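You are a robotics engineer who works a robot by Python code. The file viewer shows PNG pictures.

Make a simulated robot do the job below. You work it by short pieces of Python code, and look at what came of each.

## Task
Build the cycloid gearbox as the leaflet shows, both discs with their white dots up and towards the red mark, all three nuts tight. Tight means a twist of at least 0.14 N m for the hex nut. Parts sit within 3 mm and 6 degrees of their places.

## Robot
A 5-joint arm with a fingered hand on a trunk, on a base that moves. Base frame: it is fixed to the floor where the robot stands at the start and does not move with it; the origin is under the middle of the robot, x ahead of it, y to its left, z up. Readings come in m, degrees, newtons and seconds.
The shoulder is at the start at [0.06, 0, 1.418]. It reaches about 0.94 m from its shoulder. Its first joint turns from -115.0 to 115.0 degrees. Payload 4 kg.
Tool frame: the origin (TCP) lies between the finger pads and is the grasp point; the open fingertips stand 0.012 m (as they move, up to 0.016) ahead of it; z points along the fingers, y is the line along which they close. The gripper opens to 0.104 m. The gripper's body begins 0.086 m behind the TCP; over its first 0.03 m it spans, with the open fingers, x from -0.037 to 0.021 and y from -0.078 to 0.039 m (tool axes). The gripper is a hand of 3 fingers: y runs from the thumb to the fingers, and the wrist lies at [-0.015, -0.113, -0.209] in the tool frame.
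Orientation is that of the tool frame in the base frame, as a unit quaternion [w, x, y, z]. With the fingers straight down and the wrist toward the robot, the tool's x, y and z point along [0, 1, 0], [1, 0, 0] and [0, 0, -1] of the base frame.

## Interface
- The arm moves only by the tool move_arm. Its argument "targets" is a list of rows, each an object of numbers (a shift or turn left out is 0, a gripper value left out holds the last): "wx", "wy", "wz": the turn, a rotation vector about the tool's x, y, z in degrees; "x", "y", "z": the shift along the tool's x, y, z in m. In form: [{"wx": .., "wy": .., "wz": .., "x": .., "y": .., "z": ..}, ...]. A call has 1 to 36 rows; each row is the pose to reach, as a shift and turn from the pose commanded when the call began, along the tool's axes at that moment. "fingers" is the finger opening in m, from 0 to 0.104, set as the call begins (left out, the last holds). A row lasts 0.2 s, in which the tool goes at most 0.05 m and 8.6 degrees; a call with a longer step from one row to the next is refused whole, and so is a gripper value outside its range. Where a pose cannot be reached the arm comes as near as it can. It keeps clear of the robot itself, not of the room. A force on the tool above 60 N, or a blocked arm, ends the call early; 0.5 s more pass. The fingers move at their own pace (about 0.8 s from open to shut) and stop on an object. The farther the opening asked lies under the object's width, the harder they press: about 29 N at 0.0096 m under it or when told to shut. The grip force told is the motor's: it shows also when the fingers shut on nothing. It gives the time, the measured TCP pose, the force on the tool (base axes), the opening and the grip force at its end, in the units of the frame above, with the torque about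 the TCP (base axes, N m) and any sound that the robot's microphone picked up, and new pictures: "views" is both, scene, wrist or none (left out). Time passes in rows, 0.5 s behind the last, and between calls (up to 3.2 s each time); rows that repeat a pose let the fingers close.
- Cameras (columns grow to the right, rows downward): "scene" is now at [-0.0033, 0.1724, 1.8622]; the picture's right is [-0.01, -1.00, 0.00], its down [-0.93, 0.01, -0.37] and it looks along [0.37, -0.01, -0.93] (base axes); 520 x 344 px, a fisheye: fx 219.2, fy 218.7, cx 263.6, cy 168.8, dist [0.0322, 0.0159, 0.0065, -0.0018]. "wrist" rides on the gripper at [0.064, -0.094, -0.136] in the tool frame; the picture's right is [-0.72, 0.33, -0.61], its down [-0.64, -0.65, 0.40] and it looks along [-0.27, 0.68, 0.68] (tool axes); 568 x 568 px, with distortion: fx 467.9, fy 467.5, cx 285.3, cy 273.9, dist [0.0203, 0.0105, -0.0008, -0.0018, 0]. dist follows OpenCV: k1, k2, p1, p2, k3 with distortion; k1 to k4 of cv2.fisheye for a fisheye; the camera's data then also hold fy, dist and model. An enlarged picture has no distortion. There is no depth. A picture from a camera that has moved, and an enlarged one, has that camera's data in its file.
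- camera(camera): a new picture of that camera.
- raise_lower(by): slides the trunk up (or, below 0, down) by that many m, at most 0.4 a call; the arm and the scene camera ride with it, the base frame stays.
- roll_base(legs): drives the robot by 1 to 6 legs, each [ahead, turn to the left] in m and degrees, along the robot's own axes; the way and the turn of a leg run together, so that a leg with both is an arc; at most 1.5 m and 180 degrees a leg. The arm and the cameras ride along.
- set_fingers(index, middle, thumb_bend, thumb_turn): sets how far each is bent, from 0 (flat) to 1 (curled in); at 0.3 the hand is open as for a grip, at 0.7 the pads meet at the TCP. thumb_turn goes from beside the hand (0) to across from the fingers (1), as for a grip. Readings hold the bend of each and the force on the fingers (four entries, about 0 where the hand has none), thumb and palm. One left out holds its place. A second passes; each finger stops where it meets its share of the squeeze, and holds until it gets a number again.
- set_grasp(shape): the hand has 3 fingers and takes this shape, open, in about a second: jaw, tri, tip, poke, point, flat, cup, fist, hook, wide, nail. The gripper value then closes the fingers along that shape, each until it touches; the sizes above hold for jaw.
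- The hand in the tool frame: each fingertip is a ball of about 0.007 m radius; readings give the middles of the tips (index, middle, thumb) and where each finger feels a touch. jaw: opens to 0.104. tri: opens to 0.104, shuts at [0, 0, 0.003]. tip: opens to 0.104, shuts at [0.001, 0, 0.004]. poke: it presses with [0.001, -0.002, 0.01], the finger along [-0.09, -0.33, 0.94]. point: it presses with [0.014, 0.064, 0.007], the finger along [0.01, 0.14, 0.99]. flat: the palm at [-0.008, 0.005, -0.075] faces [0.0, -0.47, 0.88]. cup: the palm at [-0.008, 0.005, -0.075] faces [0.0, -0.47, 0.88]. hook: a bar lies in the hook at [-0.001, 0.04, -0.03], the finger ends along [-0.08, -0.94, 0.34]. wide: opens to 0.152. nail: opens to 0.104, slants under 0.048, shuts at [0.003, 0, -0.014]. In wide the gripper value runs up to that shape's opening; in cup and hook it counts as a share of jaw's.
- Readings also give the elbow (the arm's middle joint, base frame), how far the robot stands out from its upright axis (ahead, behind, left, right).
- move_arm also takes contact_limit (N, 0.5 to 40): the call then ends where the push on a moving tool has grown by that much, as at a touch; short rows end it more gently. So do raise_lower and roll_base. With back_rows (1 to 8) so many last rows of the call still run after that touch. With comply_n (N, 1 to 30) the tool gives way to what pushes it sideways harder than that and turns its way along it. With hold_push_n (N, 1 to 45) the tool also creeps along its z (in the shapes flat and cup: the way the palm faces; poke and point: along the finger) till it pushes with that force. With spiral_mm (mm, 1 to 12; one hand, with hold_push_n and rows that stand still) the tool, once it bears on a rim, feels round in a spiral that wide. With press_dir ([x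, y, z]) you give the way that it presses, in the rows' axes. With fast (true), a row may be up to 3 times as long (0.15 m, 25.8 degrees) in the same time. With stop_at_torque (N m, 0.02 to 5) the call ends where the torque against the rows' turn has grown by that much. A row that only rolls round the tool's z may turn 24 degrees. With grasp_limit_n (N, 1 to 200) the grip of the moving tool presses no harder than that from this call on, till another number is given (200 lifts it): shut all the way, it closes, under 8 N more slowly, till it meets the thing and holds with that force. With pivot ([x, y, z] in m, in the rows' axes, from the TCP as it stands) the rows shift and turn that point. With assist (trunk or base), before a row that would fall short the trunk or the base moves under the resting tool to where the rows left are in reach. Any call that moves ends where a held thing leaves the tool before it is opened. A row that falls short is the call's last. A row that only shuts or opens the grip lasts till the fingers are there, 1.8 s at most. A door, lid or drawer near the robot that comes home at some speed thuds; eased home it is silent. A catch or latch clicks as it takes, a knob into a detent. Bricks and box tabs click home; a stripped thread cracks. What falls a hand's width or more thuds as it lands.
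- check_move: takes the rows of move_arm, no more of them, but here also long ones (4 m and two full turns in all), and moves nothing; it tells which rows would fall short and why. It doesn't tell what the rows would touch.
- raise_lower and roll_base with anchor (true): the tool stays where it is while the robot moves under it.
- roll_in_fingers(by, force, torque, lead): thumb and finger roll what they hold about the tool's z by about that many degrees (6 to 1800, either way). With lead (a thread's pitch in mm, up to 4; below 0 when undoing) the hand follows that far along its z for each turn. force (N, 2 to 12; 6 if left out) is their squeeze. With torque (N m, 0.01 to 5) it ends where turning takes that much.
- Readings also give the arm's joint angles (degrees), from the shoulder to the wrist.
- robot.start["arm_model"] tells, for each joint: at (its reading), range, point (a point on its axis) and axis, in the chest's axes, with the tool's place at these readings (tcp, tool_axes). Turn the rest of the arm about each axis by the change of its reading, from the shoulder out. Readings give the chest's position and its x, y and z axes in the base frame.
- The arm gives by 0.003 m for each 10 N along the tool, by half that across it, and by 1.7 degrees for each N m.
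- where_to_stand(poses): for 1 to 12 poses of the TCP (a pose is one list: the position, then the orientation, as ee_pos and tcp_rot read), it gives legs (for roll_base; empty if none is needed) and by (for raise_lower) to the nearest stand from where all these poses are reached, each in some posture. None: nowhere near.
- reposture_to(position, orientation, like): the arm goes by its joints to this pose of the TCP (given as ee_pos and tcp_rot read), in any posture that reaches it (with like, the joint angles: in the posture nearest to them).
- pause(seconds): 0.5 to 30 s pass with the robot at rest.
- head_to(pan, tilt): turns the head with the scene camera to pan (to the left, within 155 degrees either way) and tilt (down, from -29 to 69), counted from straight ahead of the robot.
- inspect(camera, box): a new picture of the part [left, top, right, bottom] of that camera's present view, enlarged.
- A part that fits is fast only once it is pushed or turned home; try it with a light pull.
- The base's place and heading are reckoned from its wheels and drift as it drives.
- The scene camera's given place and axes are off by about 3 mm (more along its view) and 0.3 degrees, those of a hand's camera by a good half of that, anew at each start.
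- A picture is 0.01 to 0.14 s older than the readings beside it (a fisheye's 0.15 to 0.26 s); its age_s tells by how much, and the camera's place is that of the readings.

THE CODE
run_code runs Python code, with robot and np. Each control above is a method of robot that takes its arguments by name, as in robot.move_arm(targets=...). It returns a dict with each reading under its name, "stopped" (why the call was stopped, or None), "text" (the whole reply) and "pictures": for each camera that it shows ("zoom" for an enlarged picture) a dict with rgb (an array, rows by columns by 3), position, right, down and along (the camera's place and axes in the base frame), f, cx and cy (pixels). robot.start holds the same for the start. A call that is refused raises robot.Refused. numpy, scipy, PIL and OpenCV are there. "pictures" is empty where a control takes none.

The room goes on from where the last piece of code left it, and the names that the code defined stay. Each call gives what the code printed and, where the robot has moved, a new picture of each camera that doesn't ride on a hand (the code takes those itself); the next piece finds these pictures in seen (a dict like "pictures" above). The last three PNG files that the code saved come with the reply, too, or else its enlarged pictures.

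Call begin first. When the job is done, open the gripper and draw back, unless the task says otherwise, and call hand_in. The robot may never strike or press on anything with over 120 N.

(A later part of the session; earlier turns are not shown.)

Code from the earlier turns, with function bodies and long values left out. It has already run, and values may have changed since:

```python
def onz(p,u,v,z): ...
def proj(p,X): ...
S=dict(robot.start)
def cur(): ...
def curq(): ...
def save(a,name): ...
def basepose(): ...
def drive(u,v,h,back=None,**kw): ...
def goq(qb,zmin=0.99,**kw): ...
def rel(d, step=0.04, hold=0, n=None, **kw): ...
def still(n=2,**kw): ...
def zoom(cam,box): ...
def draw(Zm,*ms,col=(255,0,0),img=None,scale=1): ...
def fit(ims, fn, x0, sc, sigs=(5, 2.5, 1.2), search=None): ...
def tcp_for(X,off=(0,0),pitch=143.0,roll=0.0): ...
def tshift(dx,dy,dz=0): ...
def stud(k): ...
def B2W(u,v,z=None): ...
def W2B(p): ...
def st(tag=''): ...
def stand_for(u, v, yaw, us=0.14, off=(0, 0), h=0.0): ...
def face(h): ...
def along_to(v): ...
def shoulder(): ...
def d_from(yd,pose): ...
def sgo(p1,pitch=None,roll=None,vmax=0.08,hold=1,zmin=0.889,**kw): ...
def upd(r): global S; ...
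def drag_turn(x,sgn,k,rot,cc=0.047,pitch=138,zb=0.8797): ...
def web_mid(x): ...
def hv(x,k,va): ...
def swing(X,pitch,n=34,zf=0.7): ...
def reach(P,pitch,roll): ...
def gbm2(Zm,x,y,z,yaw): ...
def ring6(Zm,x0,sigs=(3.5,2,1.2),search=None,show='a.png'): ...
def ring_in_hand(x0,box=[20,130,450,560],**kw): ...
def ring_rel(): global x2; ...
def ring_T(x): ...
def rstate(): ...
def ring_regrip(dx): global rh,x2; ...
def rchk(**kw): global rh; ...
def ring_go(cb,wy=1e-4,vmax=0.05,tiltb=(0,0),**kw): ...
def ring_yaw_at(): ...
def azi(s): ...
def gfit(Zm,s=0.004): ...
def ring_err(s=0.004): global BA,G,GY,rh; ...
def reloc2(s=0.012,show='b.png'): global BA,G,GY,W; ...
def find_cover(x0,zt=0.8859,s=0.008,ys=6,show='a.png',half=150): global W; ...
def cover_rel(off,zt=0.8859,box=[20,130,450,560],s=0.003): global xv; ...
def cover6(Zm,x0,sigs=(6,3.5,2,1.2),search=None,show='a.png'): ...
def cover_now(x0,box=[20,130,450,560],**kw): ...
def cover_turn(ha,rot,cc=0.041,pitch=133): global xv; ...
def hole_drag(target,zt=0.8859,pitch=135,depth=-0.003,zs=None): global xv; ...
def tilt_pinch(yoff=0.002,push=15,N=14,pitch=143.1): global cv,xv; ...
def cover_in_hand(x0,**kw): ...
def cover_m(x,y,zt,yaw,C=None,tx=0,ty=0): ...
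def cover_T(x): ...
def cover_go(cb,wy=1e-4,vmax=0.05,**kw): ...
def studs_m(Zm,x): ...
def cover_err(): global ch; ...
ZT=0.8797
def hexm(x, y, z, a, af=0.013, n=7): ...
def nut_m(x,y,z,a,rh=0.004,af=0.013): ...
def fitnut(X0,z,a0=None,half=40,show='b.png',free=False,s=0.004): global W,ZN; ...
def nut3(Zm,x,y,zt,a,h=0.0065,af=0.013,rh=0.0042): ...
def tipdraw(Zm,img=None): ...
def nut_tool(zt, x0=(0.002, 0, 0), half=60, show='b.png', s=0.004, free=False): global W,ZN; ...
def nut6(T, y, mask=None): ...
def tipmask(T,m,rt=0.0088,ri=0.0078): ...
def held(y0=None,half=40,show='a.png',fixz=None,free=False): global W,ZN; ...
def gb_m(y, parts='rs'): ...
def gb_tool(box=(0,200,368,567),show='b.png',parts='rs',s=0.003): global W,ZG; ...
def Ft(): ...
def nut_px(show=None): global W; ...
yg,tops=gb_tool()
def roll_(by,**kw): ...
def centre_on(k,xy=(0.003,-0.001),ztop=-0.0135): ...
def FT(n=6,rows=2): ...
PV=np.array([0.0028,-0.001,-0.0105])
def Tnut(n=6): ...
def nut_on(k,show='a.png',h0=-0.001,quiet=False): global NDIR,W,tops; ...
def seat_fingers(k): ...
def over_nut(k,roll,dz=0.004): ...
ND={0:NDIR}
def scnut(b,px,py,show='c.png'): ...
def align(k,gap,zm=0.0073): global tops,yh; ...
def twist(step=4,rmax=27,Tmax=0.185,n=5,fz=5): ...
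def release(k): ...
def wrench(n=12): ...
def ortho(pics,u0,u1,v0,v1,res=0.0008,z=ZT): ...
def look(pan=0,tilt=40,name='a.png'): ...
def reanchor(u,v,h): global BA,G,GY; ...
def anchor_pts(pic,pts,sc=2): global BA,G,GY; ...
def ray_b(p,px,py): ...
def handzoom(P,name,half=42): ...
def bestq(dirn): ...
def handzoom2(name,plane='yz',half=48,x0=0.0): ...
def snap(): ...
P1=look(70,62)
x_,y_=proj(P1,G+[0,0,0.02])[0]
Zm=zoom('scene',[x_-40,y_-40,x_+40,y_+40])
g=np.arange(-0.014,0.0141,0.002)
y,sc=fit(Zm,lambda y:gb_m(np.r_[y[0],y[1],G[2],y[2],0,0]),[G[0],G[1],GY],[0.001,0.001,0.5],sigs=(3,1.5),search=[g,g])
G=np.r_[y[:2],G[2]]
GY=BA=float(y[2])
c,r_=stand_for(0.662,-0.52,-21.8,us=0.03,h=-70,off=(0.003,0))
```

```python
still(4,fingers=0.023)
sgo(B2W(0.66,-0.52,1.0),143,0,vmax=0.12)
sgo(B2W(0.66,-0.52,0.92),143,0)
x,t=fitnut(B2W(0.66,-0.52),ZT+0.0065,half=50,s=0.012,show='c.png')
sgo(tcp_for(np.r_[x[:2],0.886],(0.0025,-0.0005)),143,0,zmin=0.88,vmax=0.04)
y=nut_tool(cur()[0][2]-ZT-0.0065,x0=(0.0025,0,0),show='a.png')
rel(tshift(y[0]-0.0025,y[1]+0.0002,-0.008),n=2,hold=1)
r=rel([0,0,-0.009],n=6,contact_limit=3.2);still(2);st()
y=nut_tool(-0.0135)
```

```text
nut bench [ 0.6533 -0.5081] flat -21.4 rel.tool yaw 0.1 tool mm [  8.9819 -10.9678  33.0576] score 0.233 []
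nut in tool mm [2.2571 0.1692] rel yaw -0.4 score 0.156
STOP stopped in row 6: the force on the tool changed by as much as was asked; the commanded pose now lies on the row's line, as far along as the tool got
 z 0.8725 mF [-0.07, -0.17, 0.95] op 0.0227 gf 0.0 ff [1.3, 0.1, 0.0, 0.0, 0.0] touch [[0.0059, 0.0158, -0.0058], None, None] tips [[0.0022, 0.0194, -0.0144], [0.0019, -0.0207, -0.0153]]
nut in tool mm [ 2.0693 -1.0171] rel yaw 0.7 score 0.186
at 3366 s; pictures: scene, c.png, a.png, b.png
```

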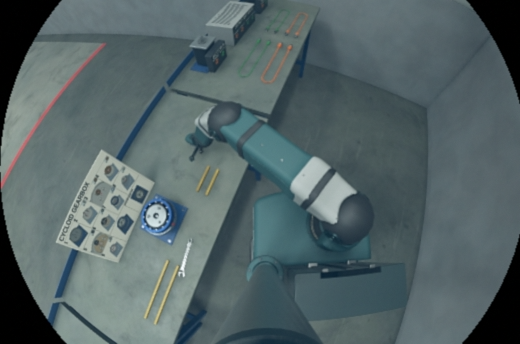

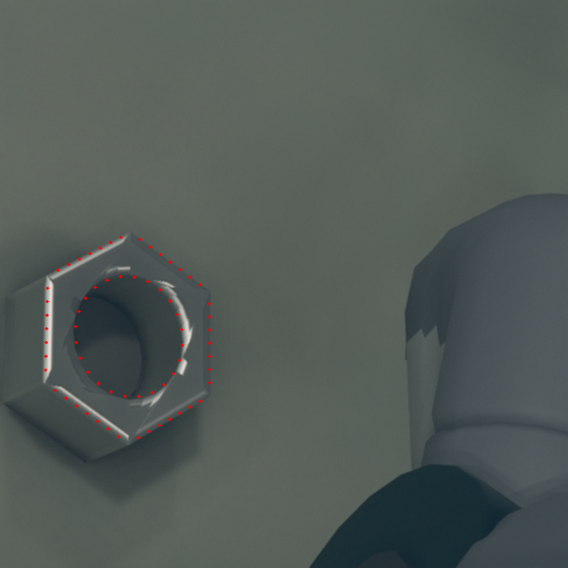

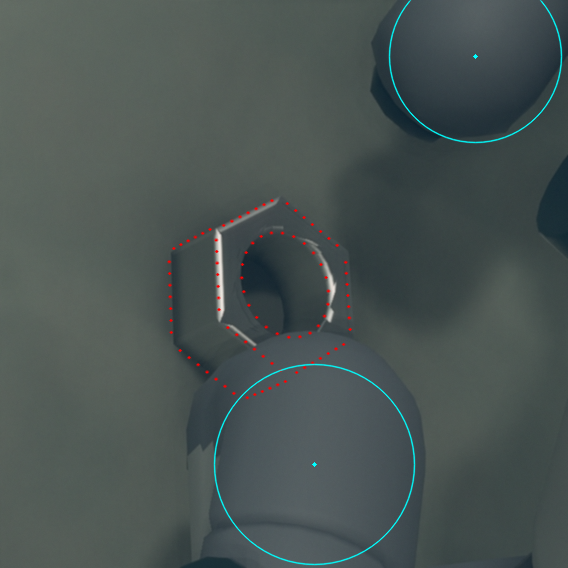

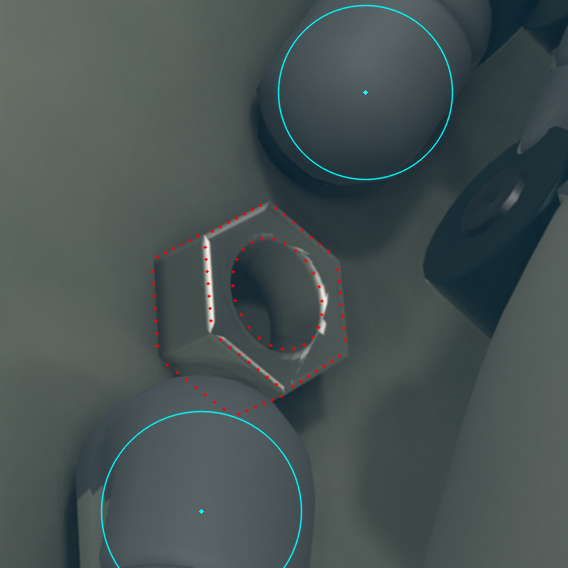

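```python
r=still(8,fingers=0.0,grasp_limit_n=5,hold_push_n=3);st();print(r['stopped'])
r=rel([0,0,0.024],n=4,hold=0);st()
p=cur()[0];sgo(np.r_[p[:2],0.995],143,0,vmax=0.1)
KS=1;NO=np.array([0.0022,-0.0005,-0.004])
P=tcp_for(np.r_[stud(KS),G[2]+0.037+0.03],NO);sgo(P,143,0,vmax=0.14)
P=tcp_for(np.r_[stud(KS),G[2]+0.037+0.009],NO);sgo(P,143,0,vmax=0.04)
e=align(KS,0.0025);e=align(KS,None);st()
```

```text
z 0.8718 mF [-0.65, -0.45, 2.95] op 0.0097 gf 5.0 ff [6.9, 0.0, 0.1, 0.0, 5.3] touch [[0.0029, 0.0075, -0.0098], None, [0.0004, -0.0076, -0.0109]] tips [[0.0029, 0.0097, -0.0141], [0.0028, -0.0141, -0.0152]]
None
 z 0.895 mF None op 0.0092 gf 4.7 ff [4.2, 0.1, 0.0, 0.1, 4.2] touch [[0.0013, 0.0048, -0.0111], None, [0.0007, -0.0078, -0.0121]] tips [[0.0045, 0.0106, -0.0141], [0.0016, -0.0138, -0.0166]]
gb fit 0.131 d [-0.6097 -1.1539 -0.7521 -0.7222  0.2576 -0.1698] tilt [ 0.1779 -0.0957] stud tops (tool mm) [[-14.3, 58.7, 6.0], [1.3, 1.9, 5.8], [-55.7, 16.8, 5.9]]
level fit: tool x,y mm 1.2609274814790459 0.5233333563428468 yaw 1.236313229899911 0.15159886109981013 | tilt fit 0.5608032767134838 0.43213811160121 [0.2815 0.4116 6.659 ] 0.19447182735021018
stud - nut bottom (tool mm) [0.7 1.5 9.8]
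gb fit 0.125 d [-1.238  -0.8231 -1.3912 -0.6598  0.3847 -0.8069] tilt [ 0.2331 -0.7363] stud tops (tool mm) [[-15.5, 57.3, -0.1], [0.0, 0.5, -0.5], [-56.9, 15.5, 0.3]]
level fit: tool x,y mm 1.2505550891945754 0.4973796565454834 yaw 1.657398923199644 0.1640575349887087 | tilt fit 0.8620063144338835 0.7234975918093384 [ 3.139  -1.1677  6.0244] 0.22272530881088132
stud - nut bottom (tool mm) [-0.8 -0.2  3.5]
 z 0.9666 mF [0.29, 0.51, 0.11] op 0.0092 gf 4.8 ff [4.1, 0.0, 0.1, 0.0, 4.2] touch [[0.0013, 0.005, -0.0105], None, [0.0007, -0.0082, -0.0127]] tips [[0.0045, 0.0106, -0.0141], [0.0016, -0.0138, -0.0166]]
at 3380 s; pictures: scene, b.png, a.png
```

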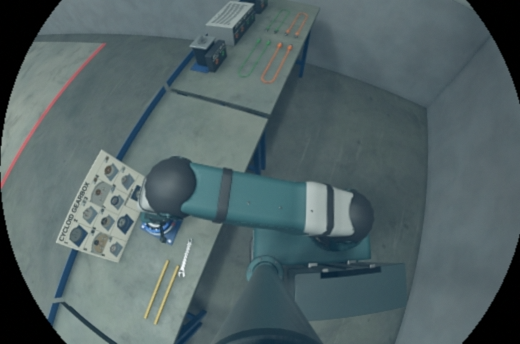

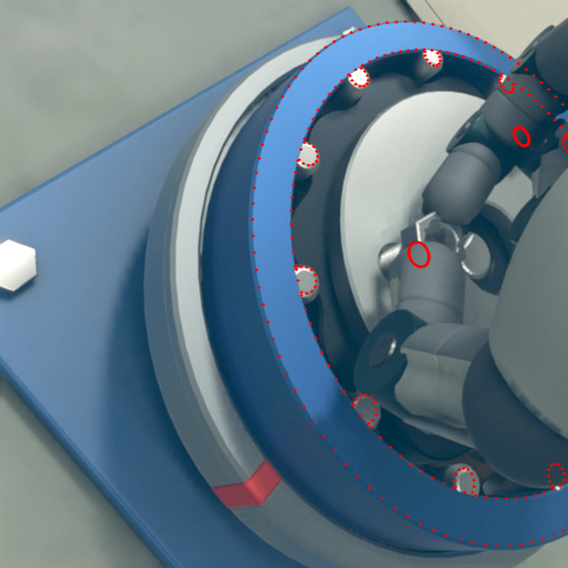

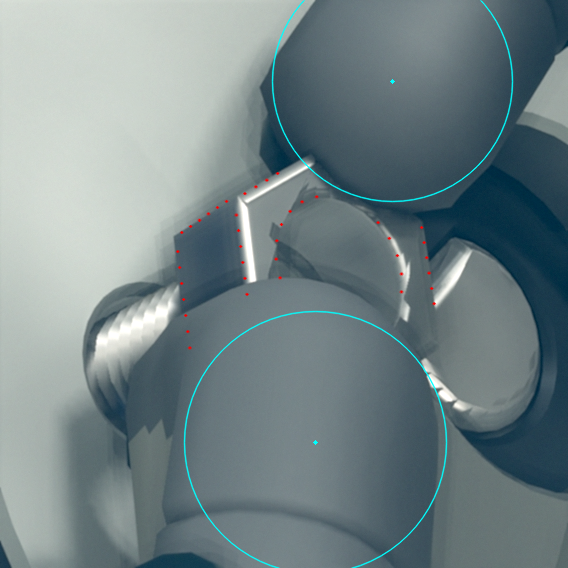

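```python
rel(tshift(-0.0006,0.001,-0.002),hold=3)
for i in range(9):
    rel([0,0,-0.001],hold=3);print(i,S['ee_pos'][2],np.round(Ft(),2))
    if -Ft()[2]>1.8: break
e=align(KS,None,zm=0.0088);st()
```

```text
0 0.9603 [-0.31  0.12 -0.19]
1 0.9597 [-0.67  0.74  0.02]
2 0.9596 [-0.31  1.5  -1.23]
3 0.9596 [-0.15  1.68 -2.38]
gb fit 0.122 d [ 0.1901 -2.4842 -0.4413 -0.3829  0.3401 -0.8322] tilt [ 0.3321 -0.665 ] stud tops (tool mm) [[-14.7, 55.8, -5.7], [0.7, -1.1, -6.2], [-56.2, 14.0, -5.5]]
level fit: tool x,y mm 2.886038386283654 -2.6241466989997444 yaw -1.2053745699436014 0.19320910860135704 | tilt fit 2.850333008483751 -2.644331597176084 [-1.9048 -1.5804  0.8803] 0.22341931976577223
stud - nut bottom (tool mm) [-2.2  1.5 -0.7]
 z 0.9596 mF [1.59, 0.58, 2.38] op 0.0083 gf 5.3 ff [6.3, 0.0, 0.1, 0.1, 4.5] touch [[-0.0004, 0.0045, -0.0086], None, [0.0015, -0.0092, -0.0091]] tips [[0.0028, 0.0099, -0.0139], [0.0023, -0.0139, -0.015]]
at 3384 s; pictures: scene, b.png, a.png
```

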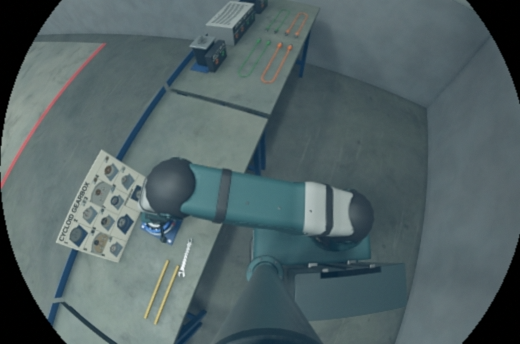

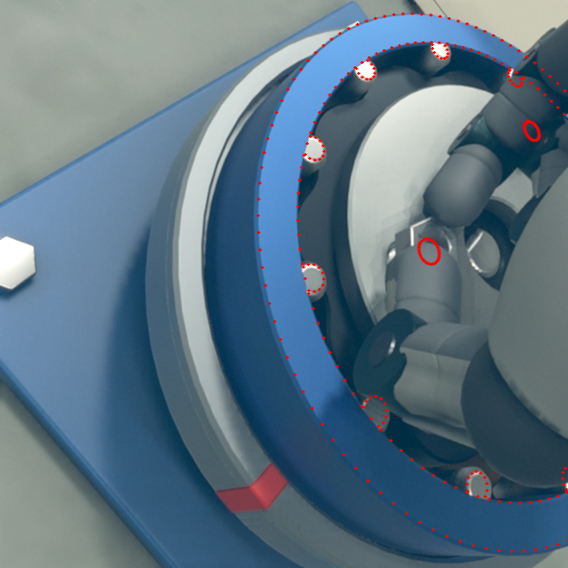

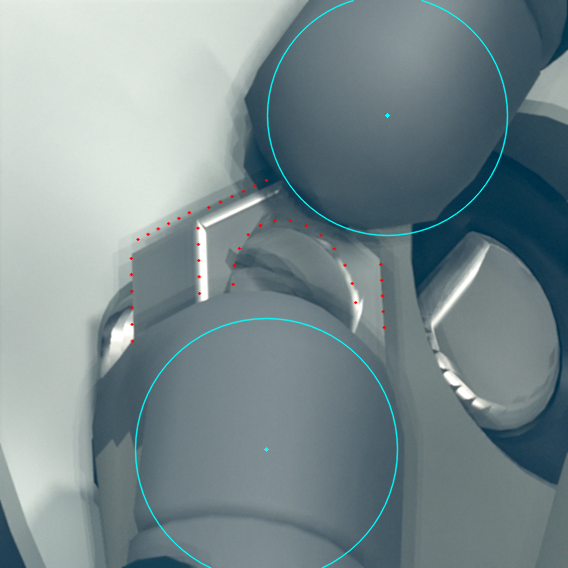

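```python
still(5,fingers=0.023)
a=nut_on(1,h0=0.003,show='c.png')
t=tops[1];rel(tshift(t[0]-0.0025,t[1]+0.001,-(t[2]+0.0105)),n=3,hold=2);st()
r=roll_(720,lead=1.25)
a=nut_on(1,h0=0.0)
```

```text
stud top in tool [ 0.9  0.  -7.3] nut top-stud top 3.21 side -0.1 nut dir 12.4 tool yaw 14.5 rel -2.1 score 0.194
 z 0.956 mF [-0.05, 0.2, -0.31] op 0.0242 gf 0.0 ff [0.0, 0.0, 0.0, 0.0, 0.1] touch None tips [[0.0018, 0.019, -0.0142], [0.0026, -0.0206, -0.0148]]
stopped: None ['clock: 3433.8', 'ee_pos: [0.1384, -0.0891, 0.9531]', 'mean force: [0.05, -0.51, 0.49]', 'torque: [0.0, -0.02, -0.01]', 'opening: 0.0142', 'fingertips: [[0.0072, 0.0134, -0.0131], [-0.0099, -0.004, -0.0495], [-0.0011, -0.016, -0.0153]]', 'stops so far: 2, the hardest at 65 N', 'fingers rolled: 718.0', 'strokes: 22']
stud top in tool [  2.8  -0.9 -12.8] nut top-stud top 0.0 side -0.22 nut dir -9.6 tool yaw 14.5 rel -24.1 score 0.202
at 3434 s; pictures: scene, c.png, b.png, a.png
```

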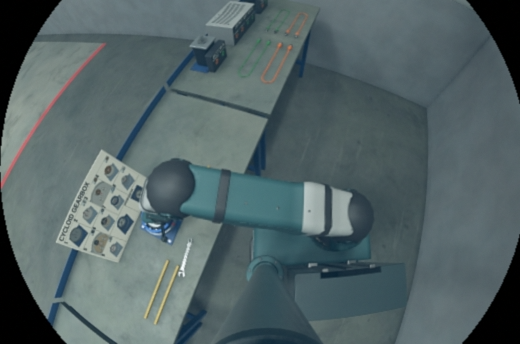

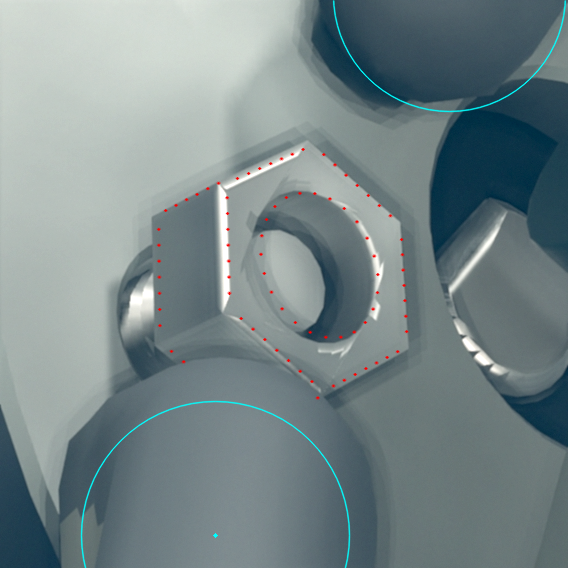

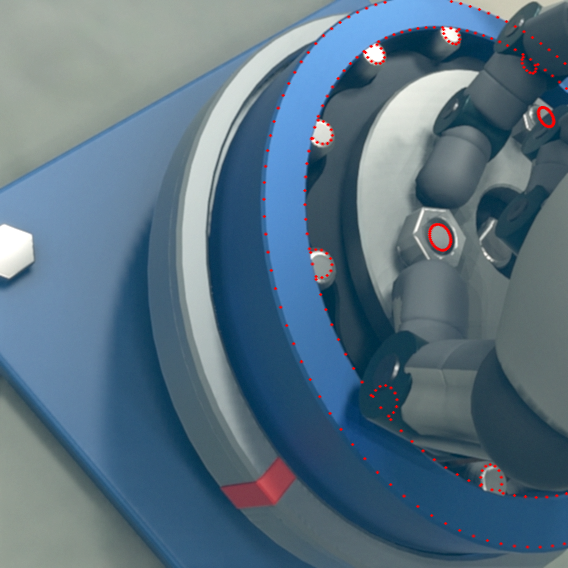

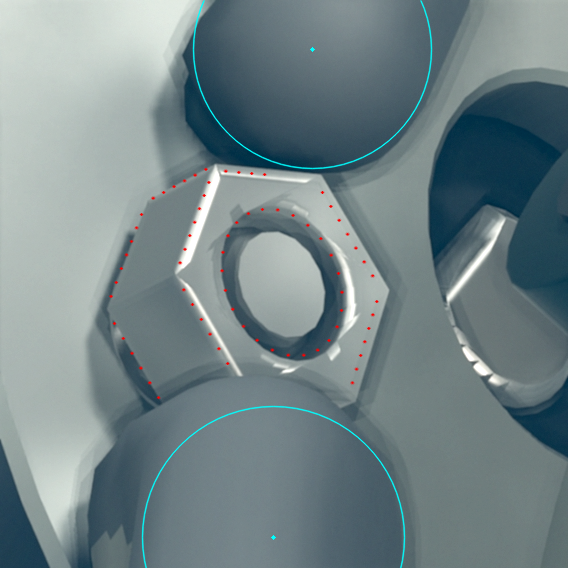

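```python
for i in range(3):
    r=roll_(360,force=12)
    a=nut_on(1,h0=-0.001)
    if r['stopped']: break
    still(4,fingers=0.023);t=tops[1];rel(tshift(t[0]-0.0025,t[1]+0.001,-(t[2]+0.0128)),n=2,hold=3);st()
```

```text
stopped: it turns too hard, or the strokes slip, at about 0.14 N m ['clock: 3441.2', 'ee_pos: [0.1384, -0.0891, 0.953]', 'mean force: [-0.8, -0.56, 0.21]', 'torque: [0.0, 0.01, 0.03]', 'opening: 0.0116', 'fingertips: [[0.0029, 0.0117, -0.0135], [-0.0093, -0.0031, -0.0476], [0.0029, -0.0142, -0.0169]]', 'touch: [-, -, [0.0037, -0.0091, -0.0151]]', 'stops so far: 2, the hardest at 65 N', 'fingers rolled: 79.0', 'strokes: 2', 'stopped: it turns too hard, or the strokes slip, at about 0.14 N m']
stud top in tool [  3.   -2.1 -14.6] nut top-stud top -0.76 side -0.56 nut dir 20.5 tool yaw 14.5 rel 5.9 score 0.238
at 3441 s; pictures: scene, b.png, a.png
```

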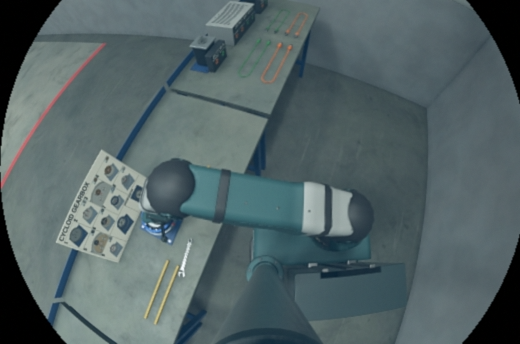

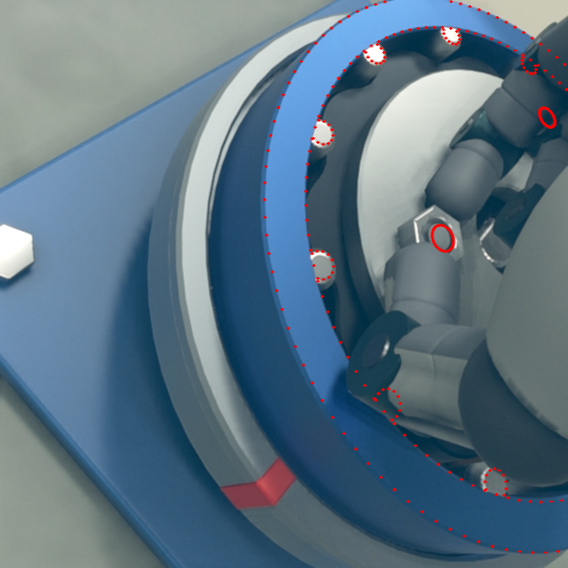

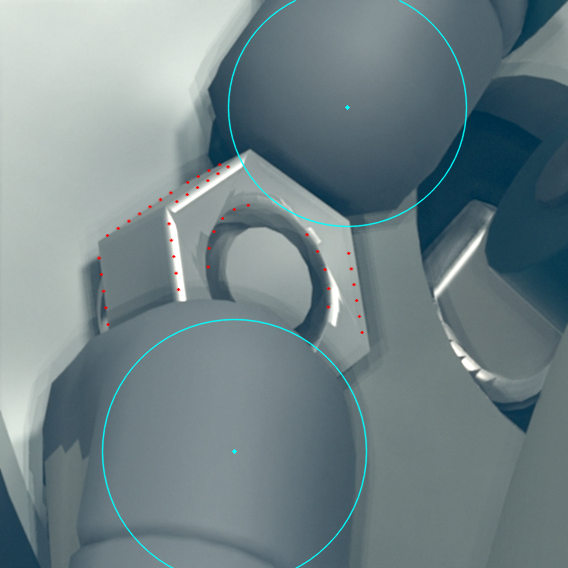

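```python
still(4,fingers=0.026);st()
a=nut_on(1,h0=0,show='c.png')
t=tops[1];rel(tshift(t[0]-0.0025,t[1]+0.001,-(t[2]+0.0125)),n=2,hold=3);still(3,fingers=0.021);st()
r=roll_(240,force=6)
still(4,fingers=0.026)
a=nut_on(1,h0=0)
```

```text
z 0.9532 mF [0.02, -0.17, 0.56] op 0.025 gf 0.1 ff [0.1, 0.0, 0.0, 0.0, 0.1] touch None tips [[0.0017, 0.0196, -0.0139], [0.0022, -0.0211, -0.0152]]
stud top in tool [  3.   -2.1 -14.3] nut top-stud top -0.93 side -0.31 nut dir 19.5 tool yaw 14.5 rel 5.0 score 0.198
 z 0.9555 mF [-0.07, 0.0, 0.19] op 0.0203 gf 0.1 ff [0.0, 0.1, 0.1, 0.0, 0.1] touch None tips [[0.0032, 0.0165, -0.0142], [0.0018, -0.0181, -0.0149]]
stopped: None ['clock: 3463.9', 'ee_pos: [0.1382, -0.0896, 0.9554]', 'mean force: [0.95, -0.71, 0.74]', 'torque: [0.0, 0.01, -0.03]', 'opening: 0.0151', 'fingertips: [[0.0093, 0.0136, -0.0126], [-0.0088, -0.0032, -0.0493], [-0.0036, -0.016, -0.0161]]', 'stops so far: 2, the hardest at 65 N', 'fingers rolled: 241.0', 'strokes: 8']
stud top in tool [  2.5  -0.  -10.5] nut top-stud top -0.91 side -0.05 nut dir -2.5 tool yaw 14.5 rel -17.0 score 0.206
at 3465 s; pictures: scene, c.png, b.png, a.png
```

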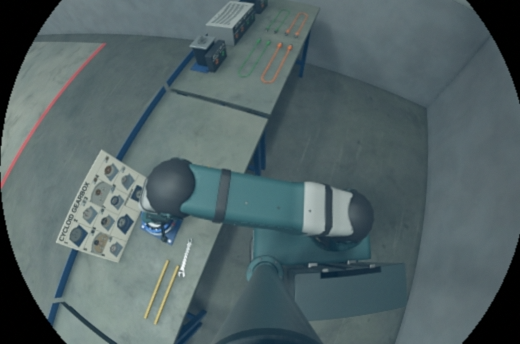

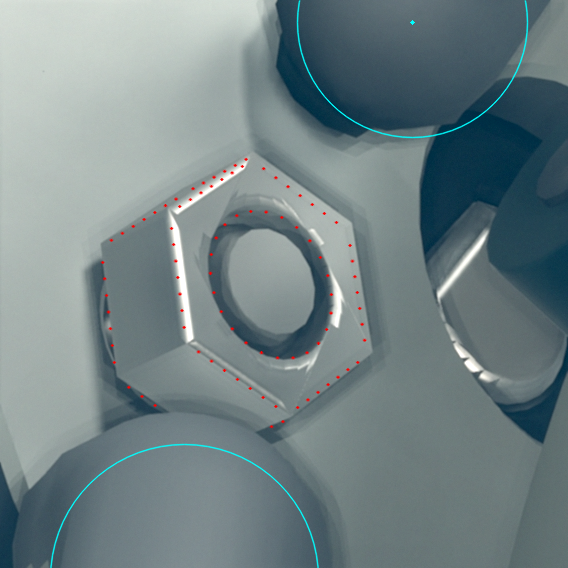

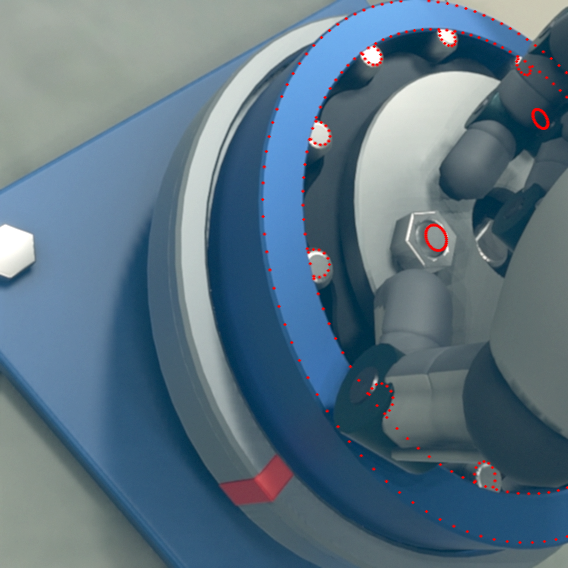

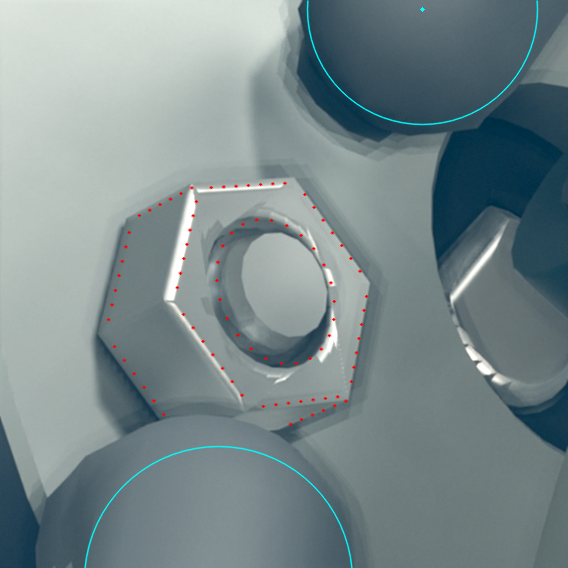

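```python
t=tops[1];rel(tshift(t[0]-0.0025,t[1]+0.001,-(t[2]+0.0118)),n=2,hold=3);still(3,fingers=0.021);st()
r=roll_(300,force=6)
still(4,fingers=0.026)
a=nut_on(1,show='c.png')
t=tops[1];rel(tshift(t[0]-0.0025,t[1]+0.001,-(t[2]+0.0125)),n=2,hold=3);still(3,fingers=0.021);st()
r=roll_(120,force=12)
still(4,fingers=0.026)
a=nut_on(1)
```

```text
z 0.9532 mF [0.12, -0.04, 0.01] op 0.0216 gf 0.0 ff [0.0, 0.1, 0.0, 0.0, 0.0] touch None tips [[0.0035, 0.0172, -0.0142], [0.0018, -0.018, -0.0156]]
stopped: it turns too hard, or the strokes slip, at about 0.09 N m ['clock: 3482.2', 'ee_pos: [0.1387, -0.0884, 0.9531]', 'mean force: [0.07, -0.27, 0.2]', 'torque: [0.01, 0.01, 0.0]', 'opening: 0.0179', 'fingertips: [[0.0033, 0.0154, -0.0132], [-0.0093, -0.0027, -0.045], [0.0028, -0.0184, -0.0145]]', 'stops so far: 2, the hardest at 65 N', 'fingers rolled: 205.0', 'strokes: 6', 'stopped: it turns too hard, or the strokes slip, at about 0.09 N m']
stud top in tool [  2.8  -1.6 -13.9] nut top-stud top -2.43 side -0.43 nut dir -1.4 tool yaw 14.5 rel -15.9 score 0.19
 z 0.9559 mF [-0.11, 0.06, -0.01] op 0.0209 gf 0.0 ff [0.1, 0.2, 0.1, 0.1, 0.0] touch None tips [[0.0026, 0.0175, -0.0141], [0.0023, -0.0193, -0.0148]]
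stopped: it turns too hard, or the strokes slip, at about 0.17 N m ['clock: 3493.5', 'ee_pos: [0.137, -0.0883, 0.9537]', 'mean force: [0.1, -0.01, 1.11]', 'torque: [0.01, 0.02, -0.03]', 'opening: 0.0173', 'fingertips: [[0.0028, 0.0146, -0.0142], [-0.0094, -0.0029, -0.0502], [0.0034, -0.0165, -0.0164]]', 'stops so far: 2, the hardest at 65 N', 'fingers rolled: 61.0', 'strokes: 2', 'stopped: it turns too hard, or the strokes slip, at about 0.17 N m']
stud top in tool [  1.6  -0.1 -10.8] nut top-stud top -1.74 side -0.12 nut dir -9.9 tool yaw 14.5 rel -24.4 score 0.229
at 3495 s; pictures: scene, c.png, b.png, a.png
```

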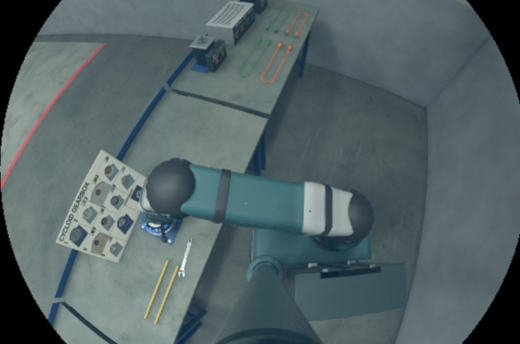

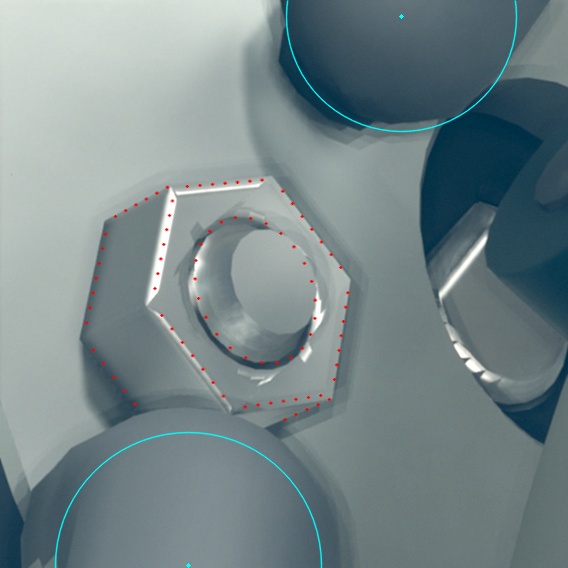

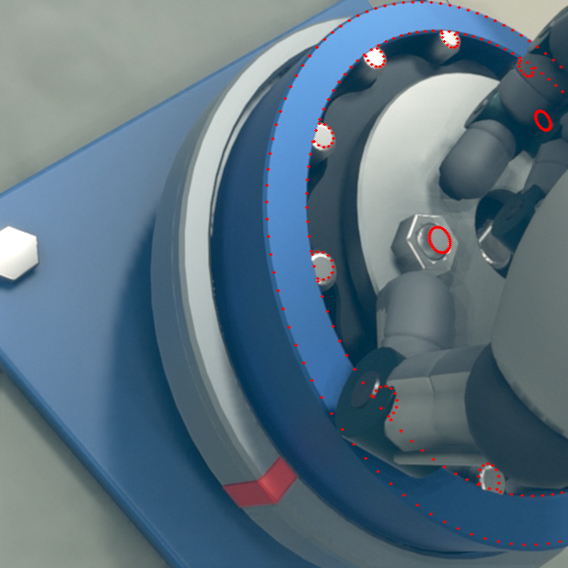

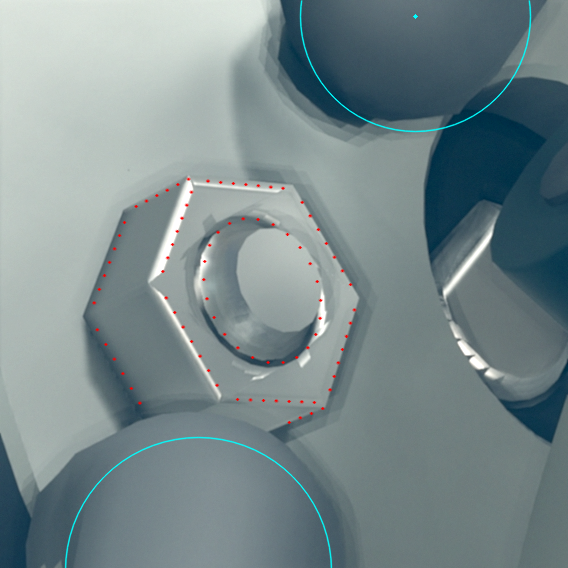

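```python
ND[1]=NDIR;rel([0,0,0.028],n=3,hold=1)
sgo(B2W(0.52,-0.17,1.05),148,0)
s0=W2B(stud(1));c,r_=stand_for(s0[0],s0[1],-21,us=0.06,h=-90);print(c,r_)
drive(c[0],c[1],-90,back=True)
sgo(B2W(0.585,-0.14,1.04),152)
reloc2(s=0.016);print(basepose(),shoulder(),curq())
a=over_nut(1,-12)
```

```text
[0.06   0.1369] 0.5921071193642966
legs [[0.0, -25.924], [-0.373, 0.0], [0.0, 6.33]]
base [  0.0602   0.1339 -90.3057] None
reloc [ 0.4368 -3.8415] -1.5126090388449835 0.20830235615912712
[  0.0534   0.1222 -88.793 ] [0.0541 0.0644 1.3613] [-66.3  49.2 101.5   1.3  -0.6]
stud top in tool [4.  3.5 1.6] nut top-stud top -1.35 side 0.27 nut dir -9.9 tool yaw -9.9 rel -0.0 score 0.184
stud top in tool [  3.2  -2.6 -12.9] nut top-stud top -1.62 side 0.24 nut dir -9.2 tool yaw -9.9 rel 0.7 score 0.196
at 3511 s; pictures: scene, b.png, a.png
```

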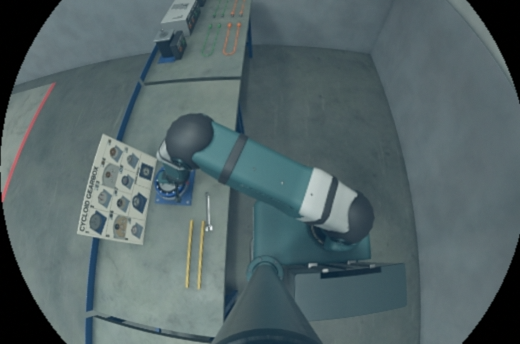

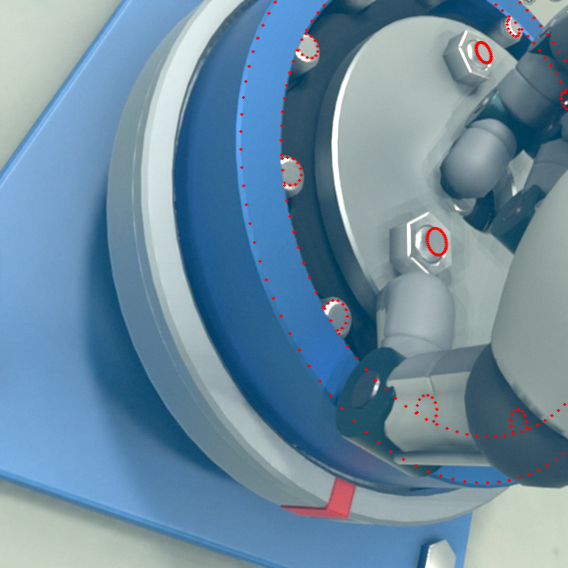

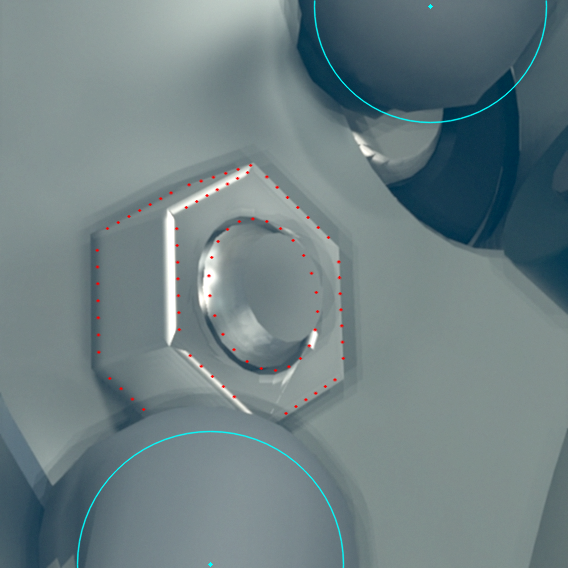

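```python
R=cur()[1];dw=R@(tops[1]+[0,0,0.004]-PV);rel([dw[0],dw[1],0],hold=2)
still(4,fingers=0.020);a=nut_on(1)
seat_fingers(1)
still(8,fingers=0.0,grasp_limit_n=29);st()
T=twist(step=3,rmax=19,Tmax=0.2,fz=4.5)
wrench();a=nut_on(1)
```

```text
stud top in tool [  3.2  -0.4 -12.6] nut top-stud top -1.52 side 0.01 nut dir -10.5 tool yaw -9.9 rel -0.6 score 0.211
 z 0.9528 mF [0.23, -0.78, 1.4] op 0.0193 gf 0.0 ff [0.3, 0.0, 0.0, 0.1, 0.0] touch None tips [[0.0028, 0.0173, -0.0134], [0.0034, -0.0169, -0.015]]
 z 0.9539 mF [-0.22, -1.05, 4.22] op 0.0036 gf 28.7 ff [26.0, 0.2, 0.1, 0.0, 26.3] touch [[-0.0004, 0.0045, -0.0069], None, [0.0, -0.0088, -0.0071]] tips [[0.0037, 0.0071, -0.013], [0.0037, -0.0131, -0.0151]]
start T -0.027 [-0.7 -0.8  5.9]
roll -8.9 yaw -12.2 T -0.004 F [-1.2 -1.7  7.9] op 0.0036 29.6 z 0.9538
roll -6.2 yaw -14.7 T -0.0 F [-1.4 -1.9  7.7] op 0.0037 28.9 z 0.9545
roll -3.0 yaw -17.3 T 0.088 F [-1.3 -2.8  5.6] op 0.0037 29.3 z 0.9545
roll -0.1 yaw -19.8 T 0.13 F [-0.1 -0.1  5.3] op 0.0037 28.8 z 0.9544
roll 2.8 yaw -22.4 T 0.139 F [-1.2 -3.4  5.2] op 0.0037 28.9 z 0.9552
roll 5.9 yaw -25.0 T 0.16 F [-1.7 -6.2  3.4] op 0.0035 29.4 z 0.9552
roll 8.8 yaw -27.6 T 0.119 F [-2.4 -1.6  5.4] op 0.0034 28.9 z 0.9551
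roll 12.0 yaw -30.1 T 0.176 F [-2.5 -1.   5.5] op 0.0029 28.9 z 0.955
tool F [-1.09 -1.6  -5.66] T about nut [-0.02  -0.053 -0.147]  load at x,y mm [-9.3  3.4]
stud top in tool [ 4.4  1.1 -7.4] nut top-stud top -0.97 side 0.86 nut dir -21.8 tool yaw -30.0 rel 8.2 score 0.253
at 3556 s; pictures: scene, b.png, a.png
```

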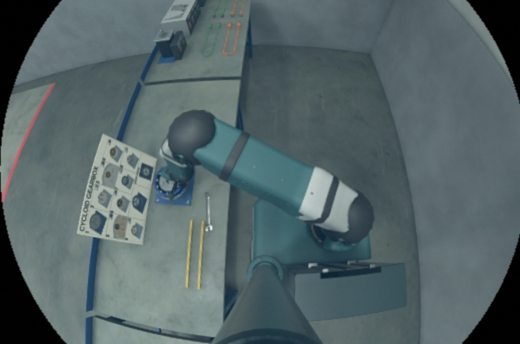

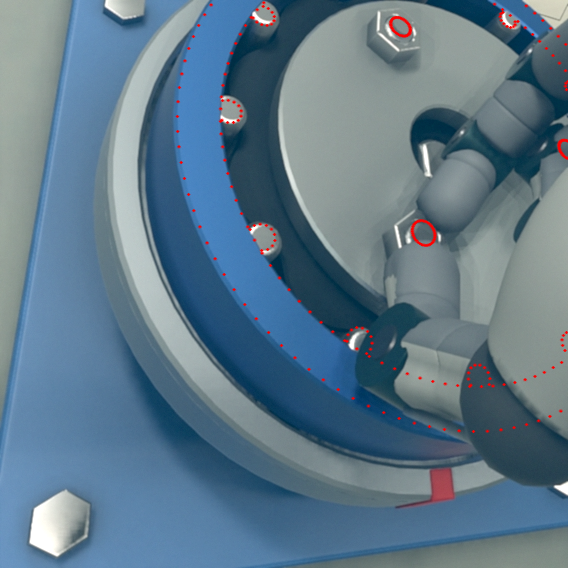

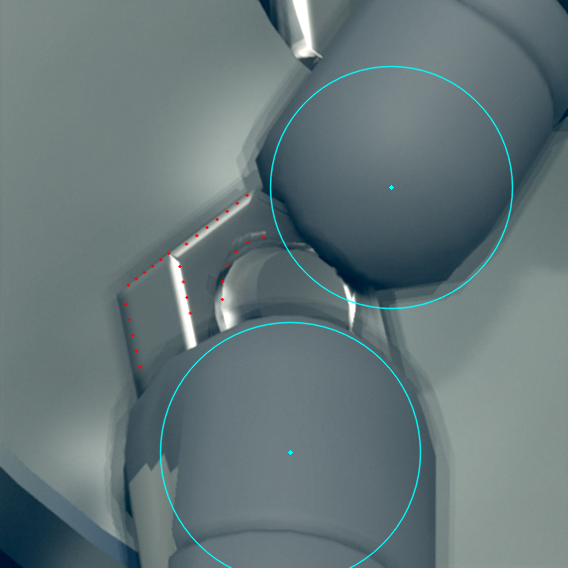

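```python
release(1);rel([0,0,0.02],hold=1)
sgo(B2W(0.56,-0.10,1.06),148,0)
r=upd(robot.set_grasp(shape='tip'));still(6,fingers=0.022);st()
s0=W2B(stud(1));c,r_=stand_for(s0[0],s0[1],-32,us=0.055,h=-90);print(c,r_)
face(-90);along_to(c[1])
sgo(B2W(0.595,-0.11,1.05),152)
reloc2(s=0.014);print(basepose(),shoulder(),curq());print(S['fingertips'])
```

```text
stud top in tool [ 4.   0.  -3.8] nut top-stud top -1.63 side 0.29 nut dir -22.5 tool yaw -20.2 rel -2.3 score 0.195
 z 1.059 mF [-0.09, 0.06, -0.13] op 0.0226 gf 0.0 ff [0.0, 0.0, 0.1, 0.0, 0.0] touch None tips [[0.0011, 0.0181, 0.0047], [-0.0002, -0.0189, 0.0027]]
[0.055  0.2729] 0.6546873341549496
base [  0.0477   0.2715 -89.693 ] None
reloc [-0.7019  0.6789] 0.8529917095580988 0.16073195055217307
[  0.0544   0.2795 -90.546 ] [0.0583 0.2184 1.3613] [-57.9  54.6  86.6  10.6  -0.5]
[[0.0011, 0.0181, 0.0047], [-0.0085, -0.0033, -0.0468], [-0.0002, -0.0189, 0.0027]]
at 3574 s; pictures: scene, c.png, b.png
```

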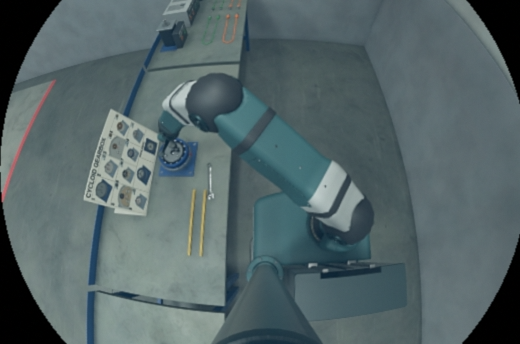

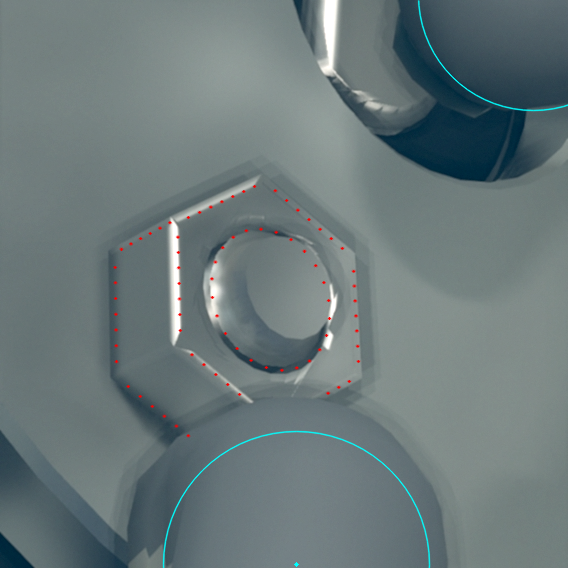

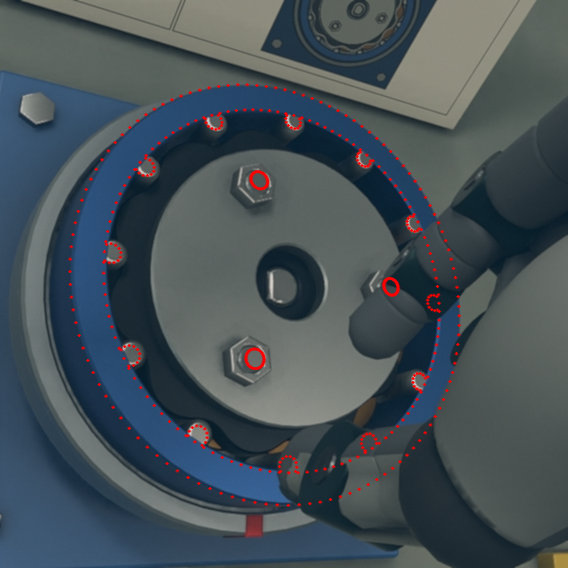

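```python
PV=np.array([0.001,-0.0005,0.0078])
def over_nut(k,roll,dz=0.003,pitch=140):
    X=np.r_[stud(k),G[2]+0.0295+0.00325]
    if cur()[0][2]<0.99 : rel([0,0,0.993-cur()[0][2]],hold=1)
    sgo(tcp_for(X+[0,0,0.025],PV,pitch,roll),pitch,roll)
    sgo(tcp_for(X+[0,0,0.012],PV,pitch,roll),pitch,roll,vmax=0.04)
    a=nut_on(k)
    R=cur()[1];c=tops[k]+R.T@np.array([0,0,-0.005]);dw=R@(c-PV);rel([dw[0],dw[1],dw[2]+dz],n=3,hold=2)
    return nut_on(k)
a=over_nut(1,-12)
seat_fingers(1);a=nut_on(1)
```

```text
stud top in tool [ 1.7  1.7 15.5] nut top-stud top -2.07 side 0.37 nut dir -21.3 tool yaw -22.4 rel 1.1 score 0.196
stud top in tool [ 0.1 -1.   4.3] nut top-stud top -3.17 side -0.2 nut dir -22.9 tool yaw -22.4 rel -0.5 score 0.151
 z 0.9696 mF [-0.55, -2.51, 3.19] op 0.0231 gf 0.1 ff [0.0, 0.1, 0.0, 0.0, 0.1] touch None tips [[0.0012, 0.019, 0.0036], [-0.0002, -0.0189, 0.0027]]
stud top in tool [1.4 0.6 2.5] nut top-stud top -2.29 side 0.65 nut dir -22.0 tool yaw -22.3 rel 0.4 score 0.159
at 3587 s; pictures: scene, b.png, a.png
```

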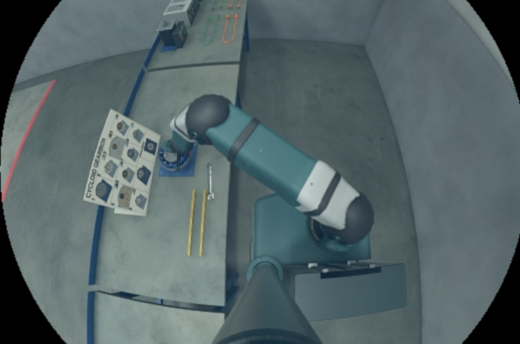

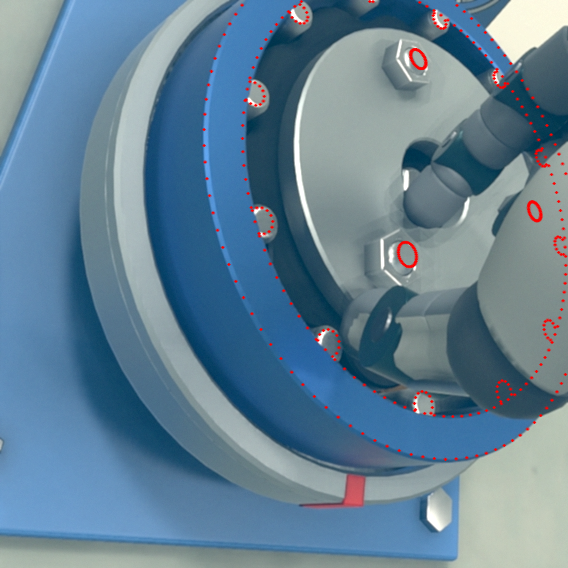

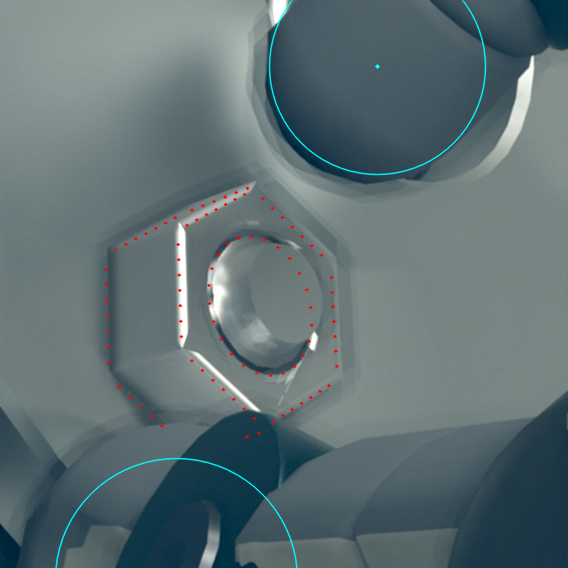

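```python
rel([0,0,0.0015],hold=2);still(4,fingers=0.017);st()
a=nut_on(1);seat_fingers(1)
still(8,fingers=0.0,grasp_limit_n=29);st()
T=twist(step=3,rmax=4,Tmax=0.21,fz=4.5)
wrench();a=nut_on(1)
```

```text
z 0.9696 mF [-0.46, -1.32, 5.7] op 0.0166 gf 0.1 ff [0.0, 0.1, 0.0, 0.1, 0.0] touch None tips [[0.0001, 0.0142, 0.0035], [-0.0006, -0.0173, 0.0032]]
stud top in tool [1.  0.7 4.3] nut top-stud top -2.17 side 0.37 nut dir -22.3 tool yaw -22.4 rel 0.2 score 0.15
 z 0.9712 mF [-0.44, -1.52, 3.78] op 0.0171 gf 0.0 ff [0.0, 0.1, 0.0, 0.1, 0.0] touch None tips [[0.0001, 0.0142, 0.0035], [-0.0006, -0.0173, 0.0032]]
 z 0.9715 mF [-0.91, 0.15, 5.8] op 0.0002 gf 16.8 ff [16.5, 0.0, 0.0, 0.0, 15.4] touch [[-0.0016, 0.0034, 0.0093], None, [-0.002, -0.0084, 0.0098]] tips [[0.0023, 0.003, 0.0035], [0.0004, -0.0066, 0.0013]]
start T 0.02 [ 0.4 -0.   5.6]
roll -9.0 yaw -24.7 T 0.032 F [1.  1.  5.6] op 0.0002 29.3 z 0.9711
tool F [ 0.49  0.99 -5.55] T about nut [-0.061 -0.011 -0.024]  load at x,y mm [-2.  11.1]
stud top in tool [-0.8 -0.9  6.3] nut top-stud top -1.57 side -0.27 nut dir -19.2 tool yaw -24.7 rel 5.5 score 0.171
at 3607 s; pictures: scene, b.png, a.png
```

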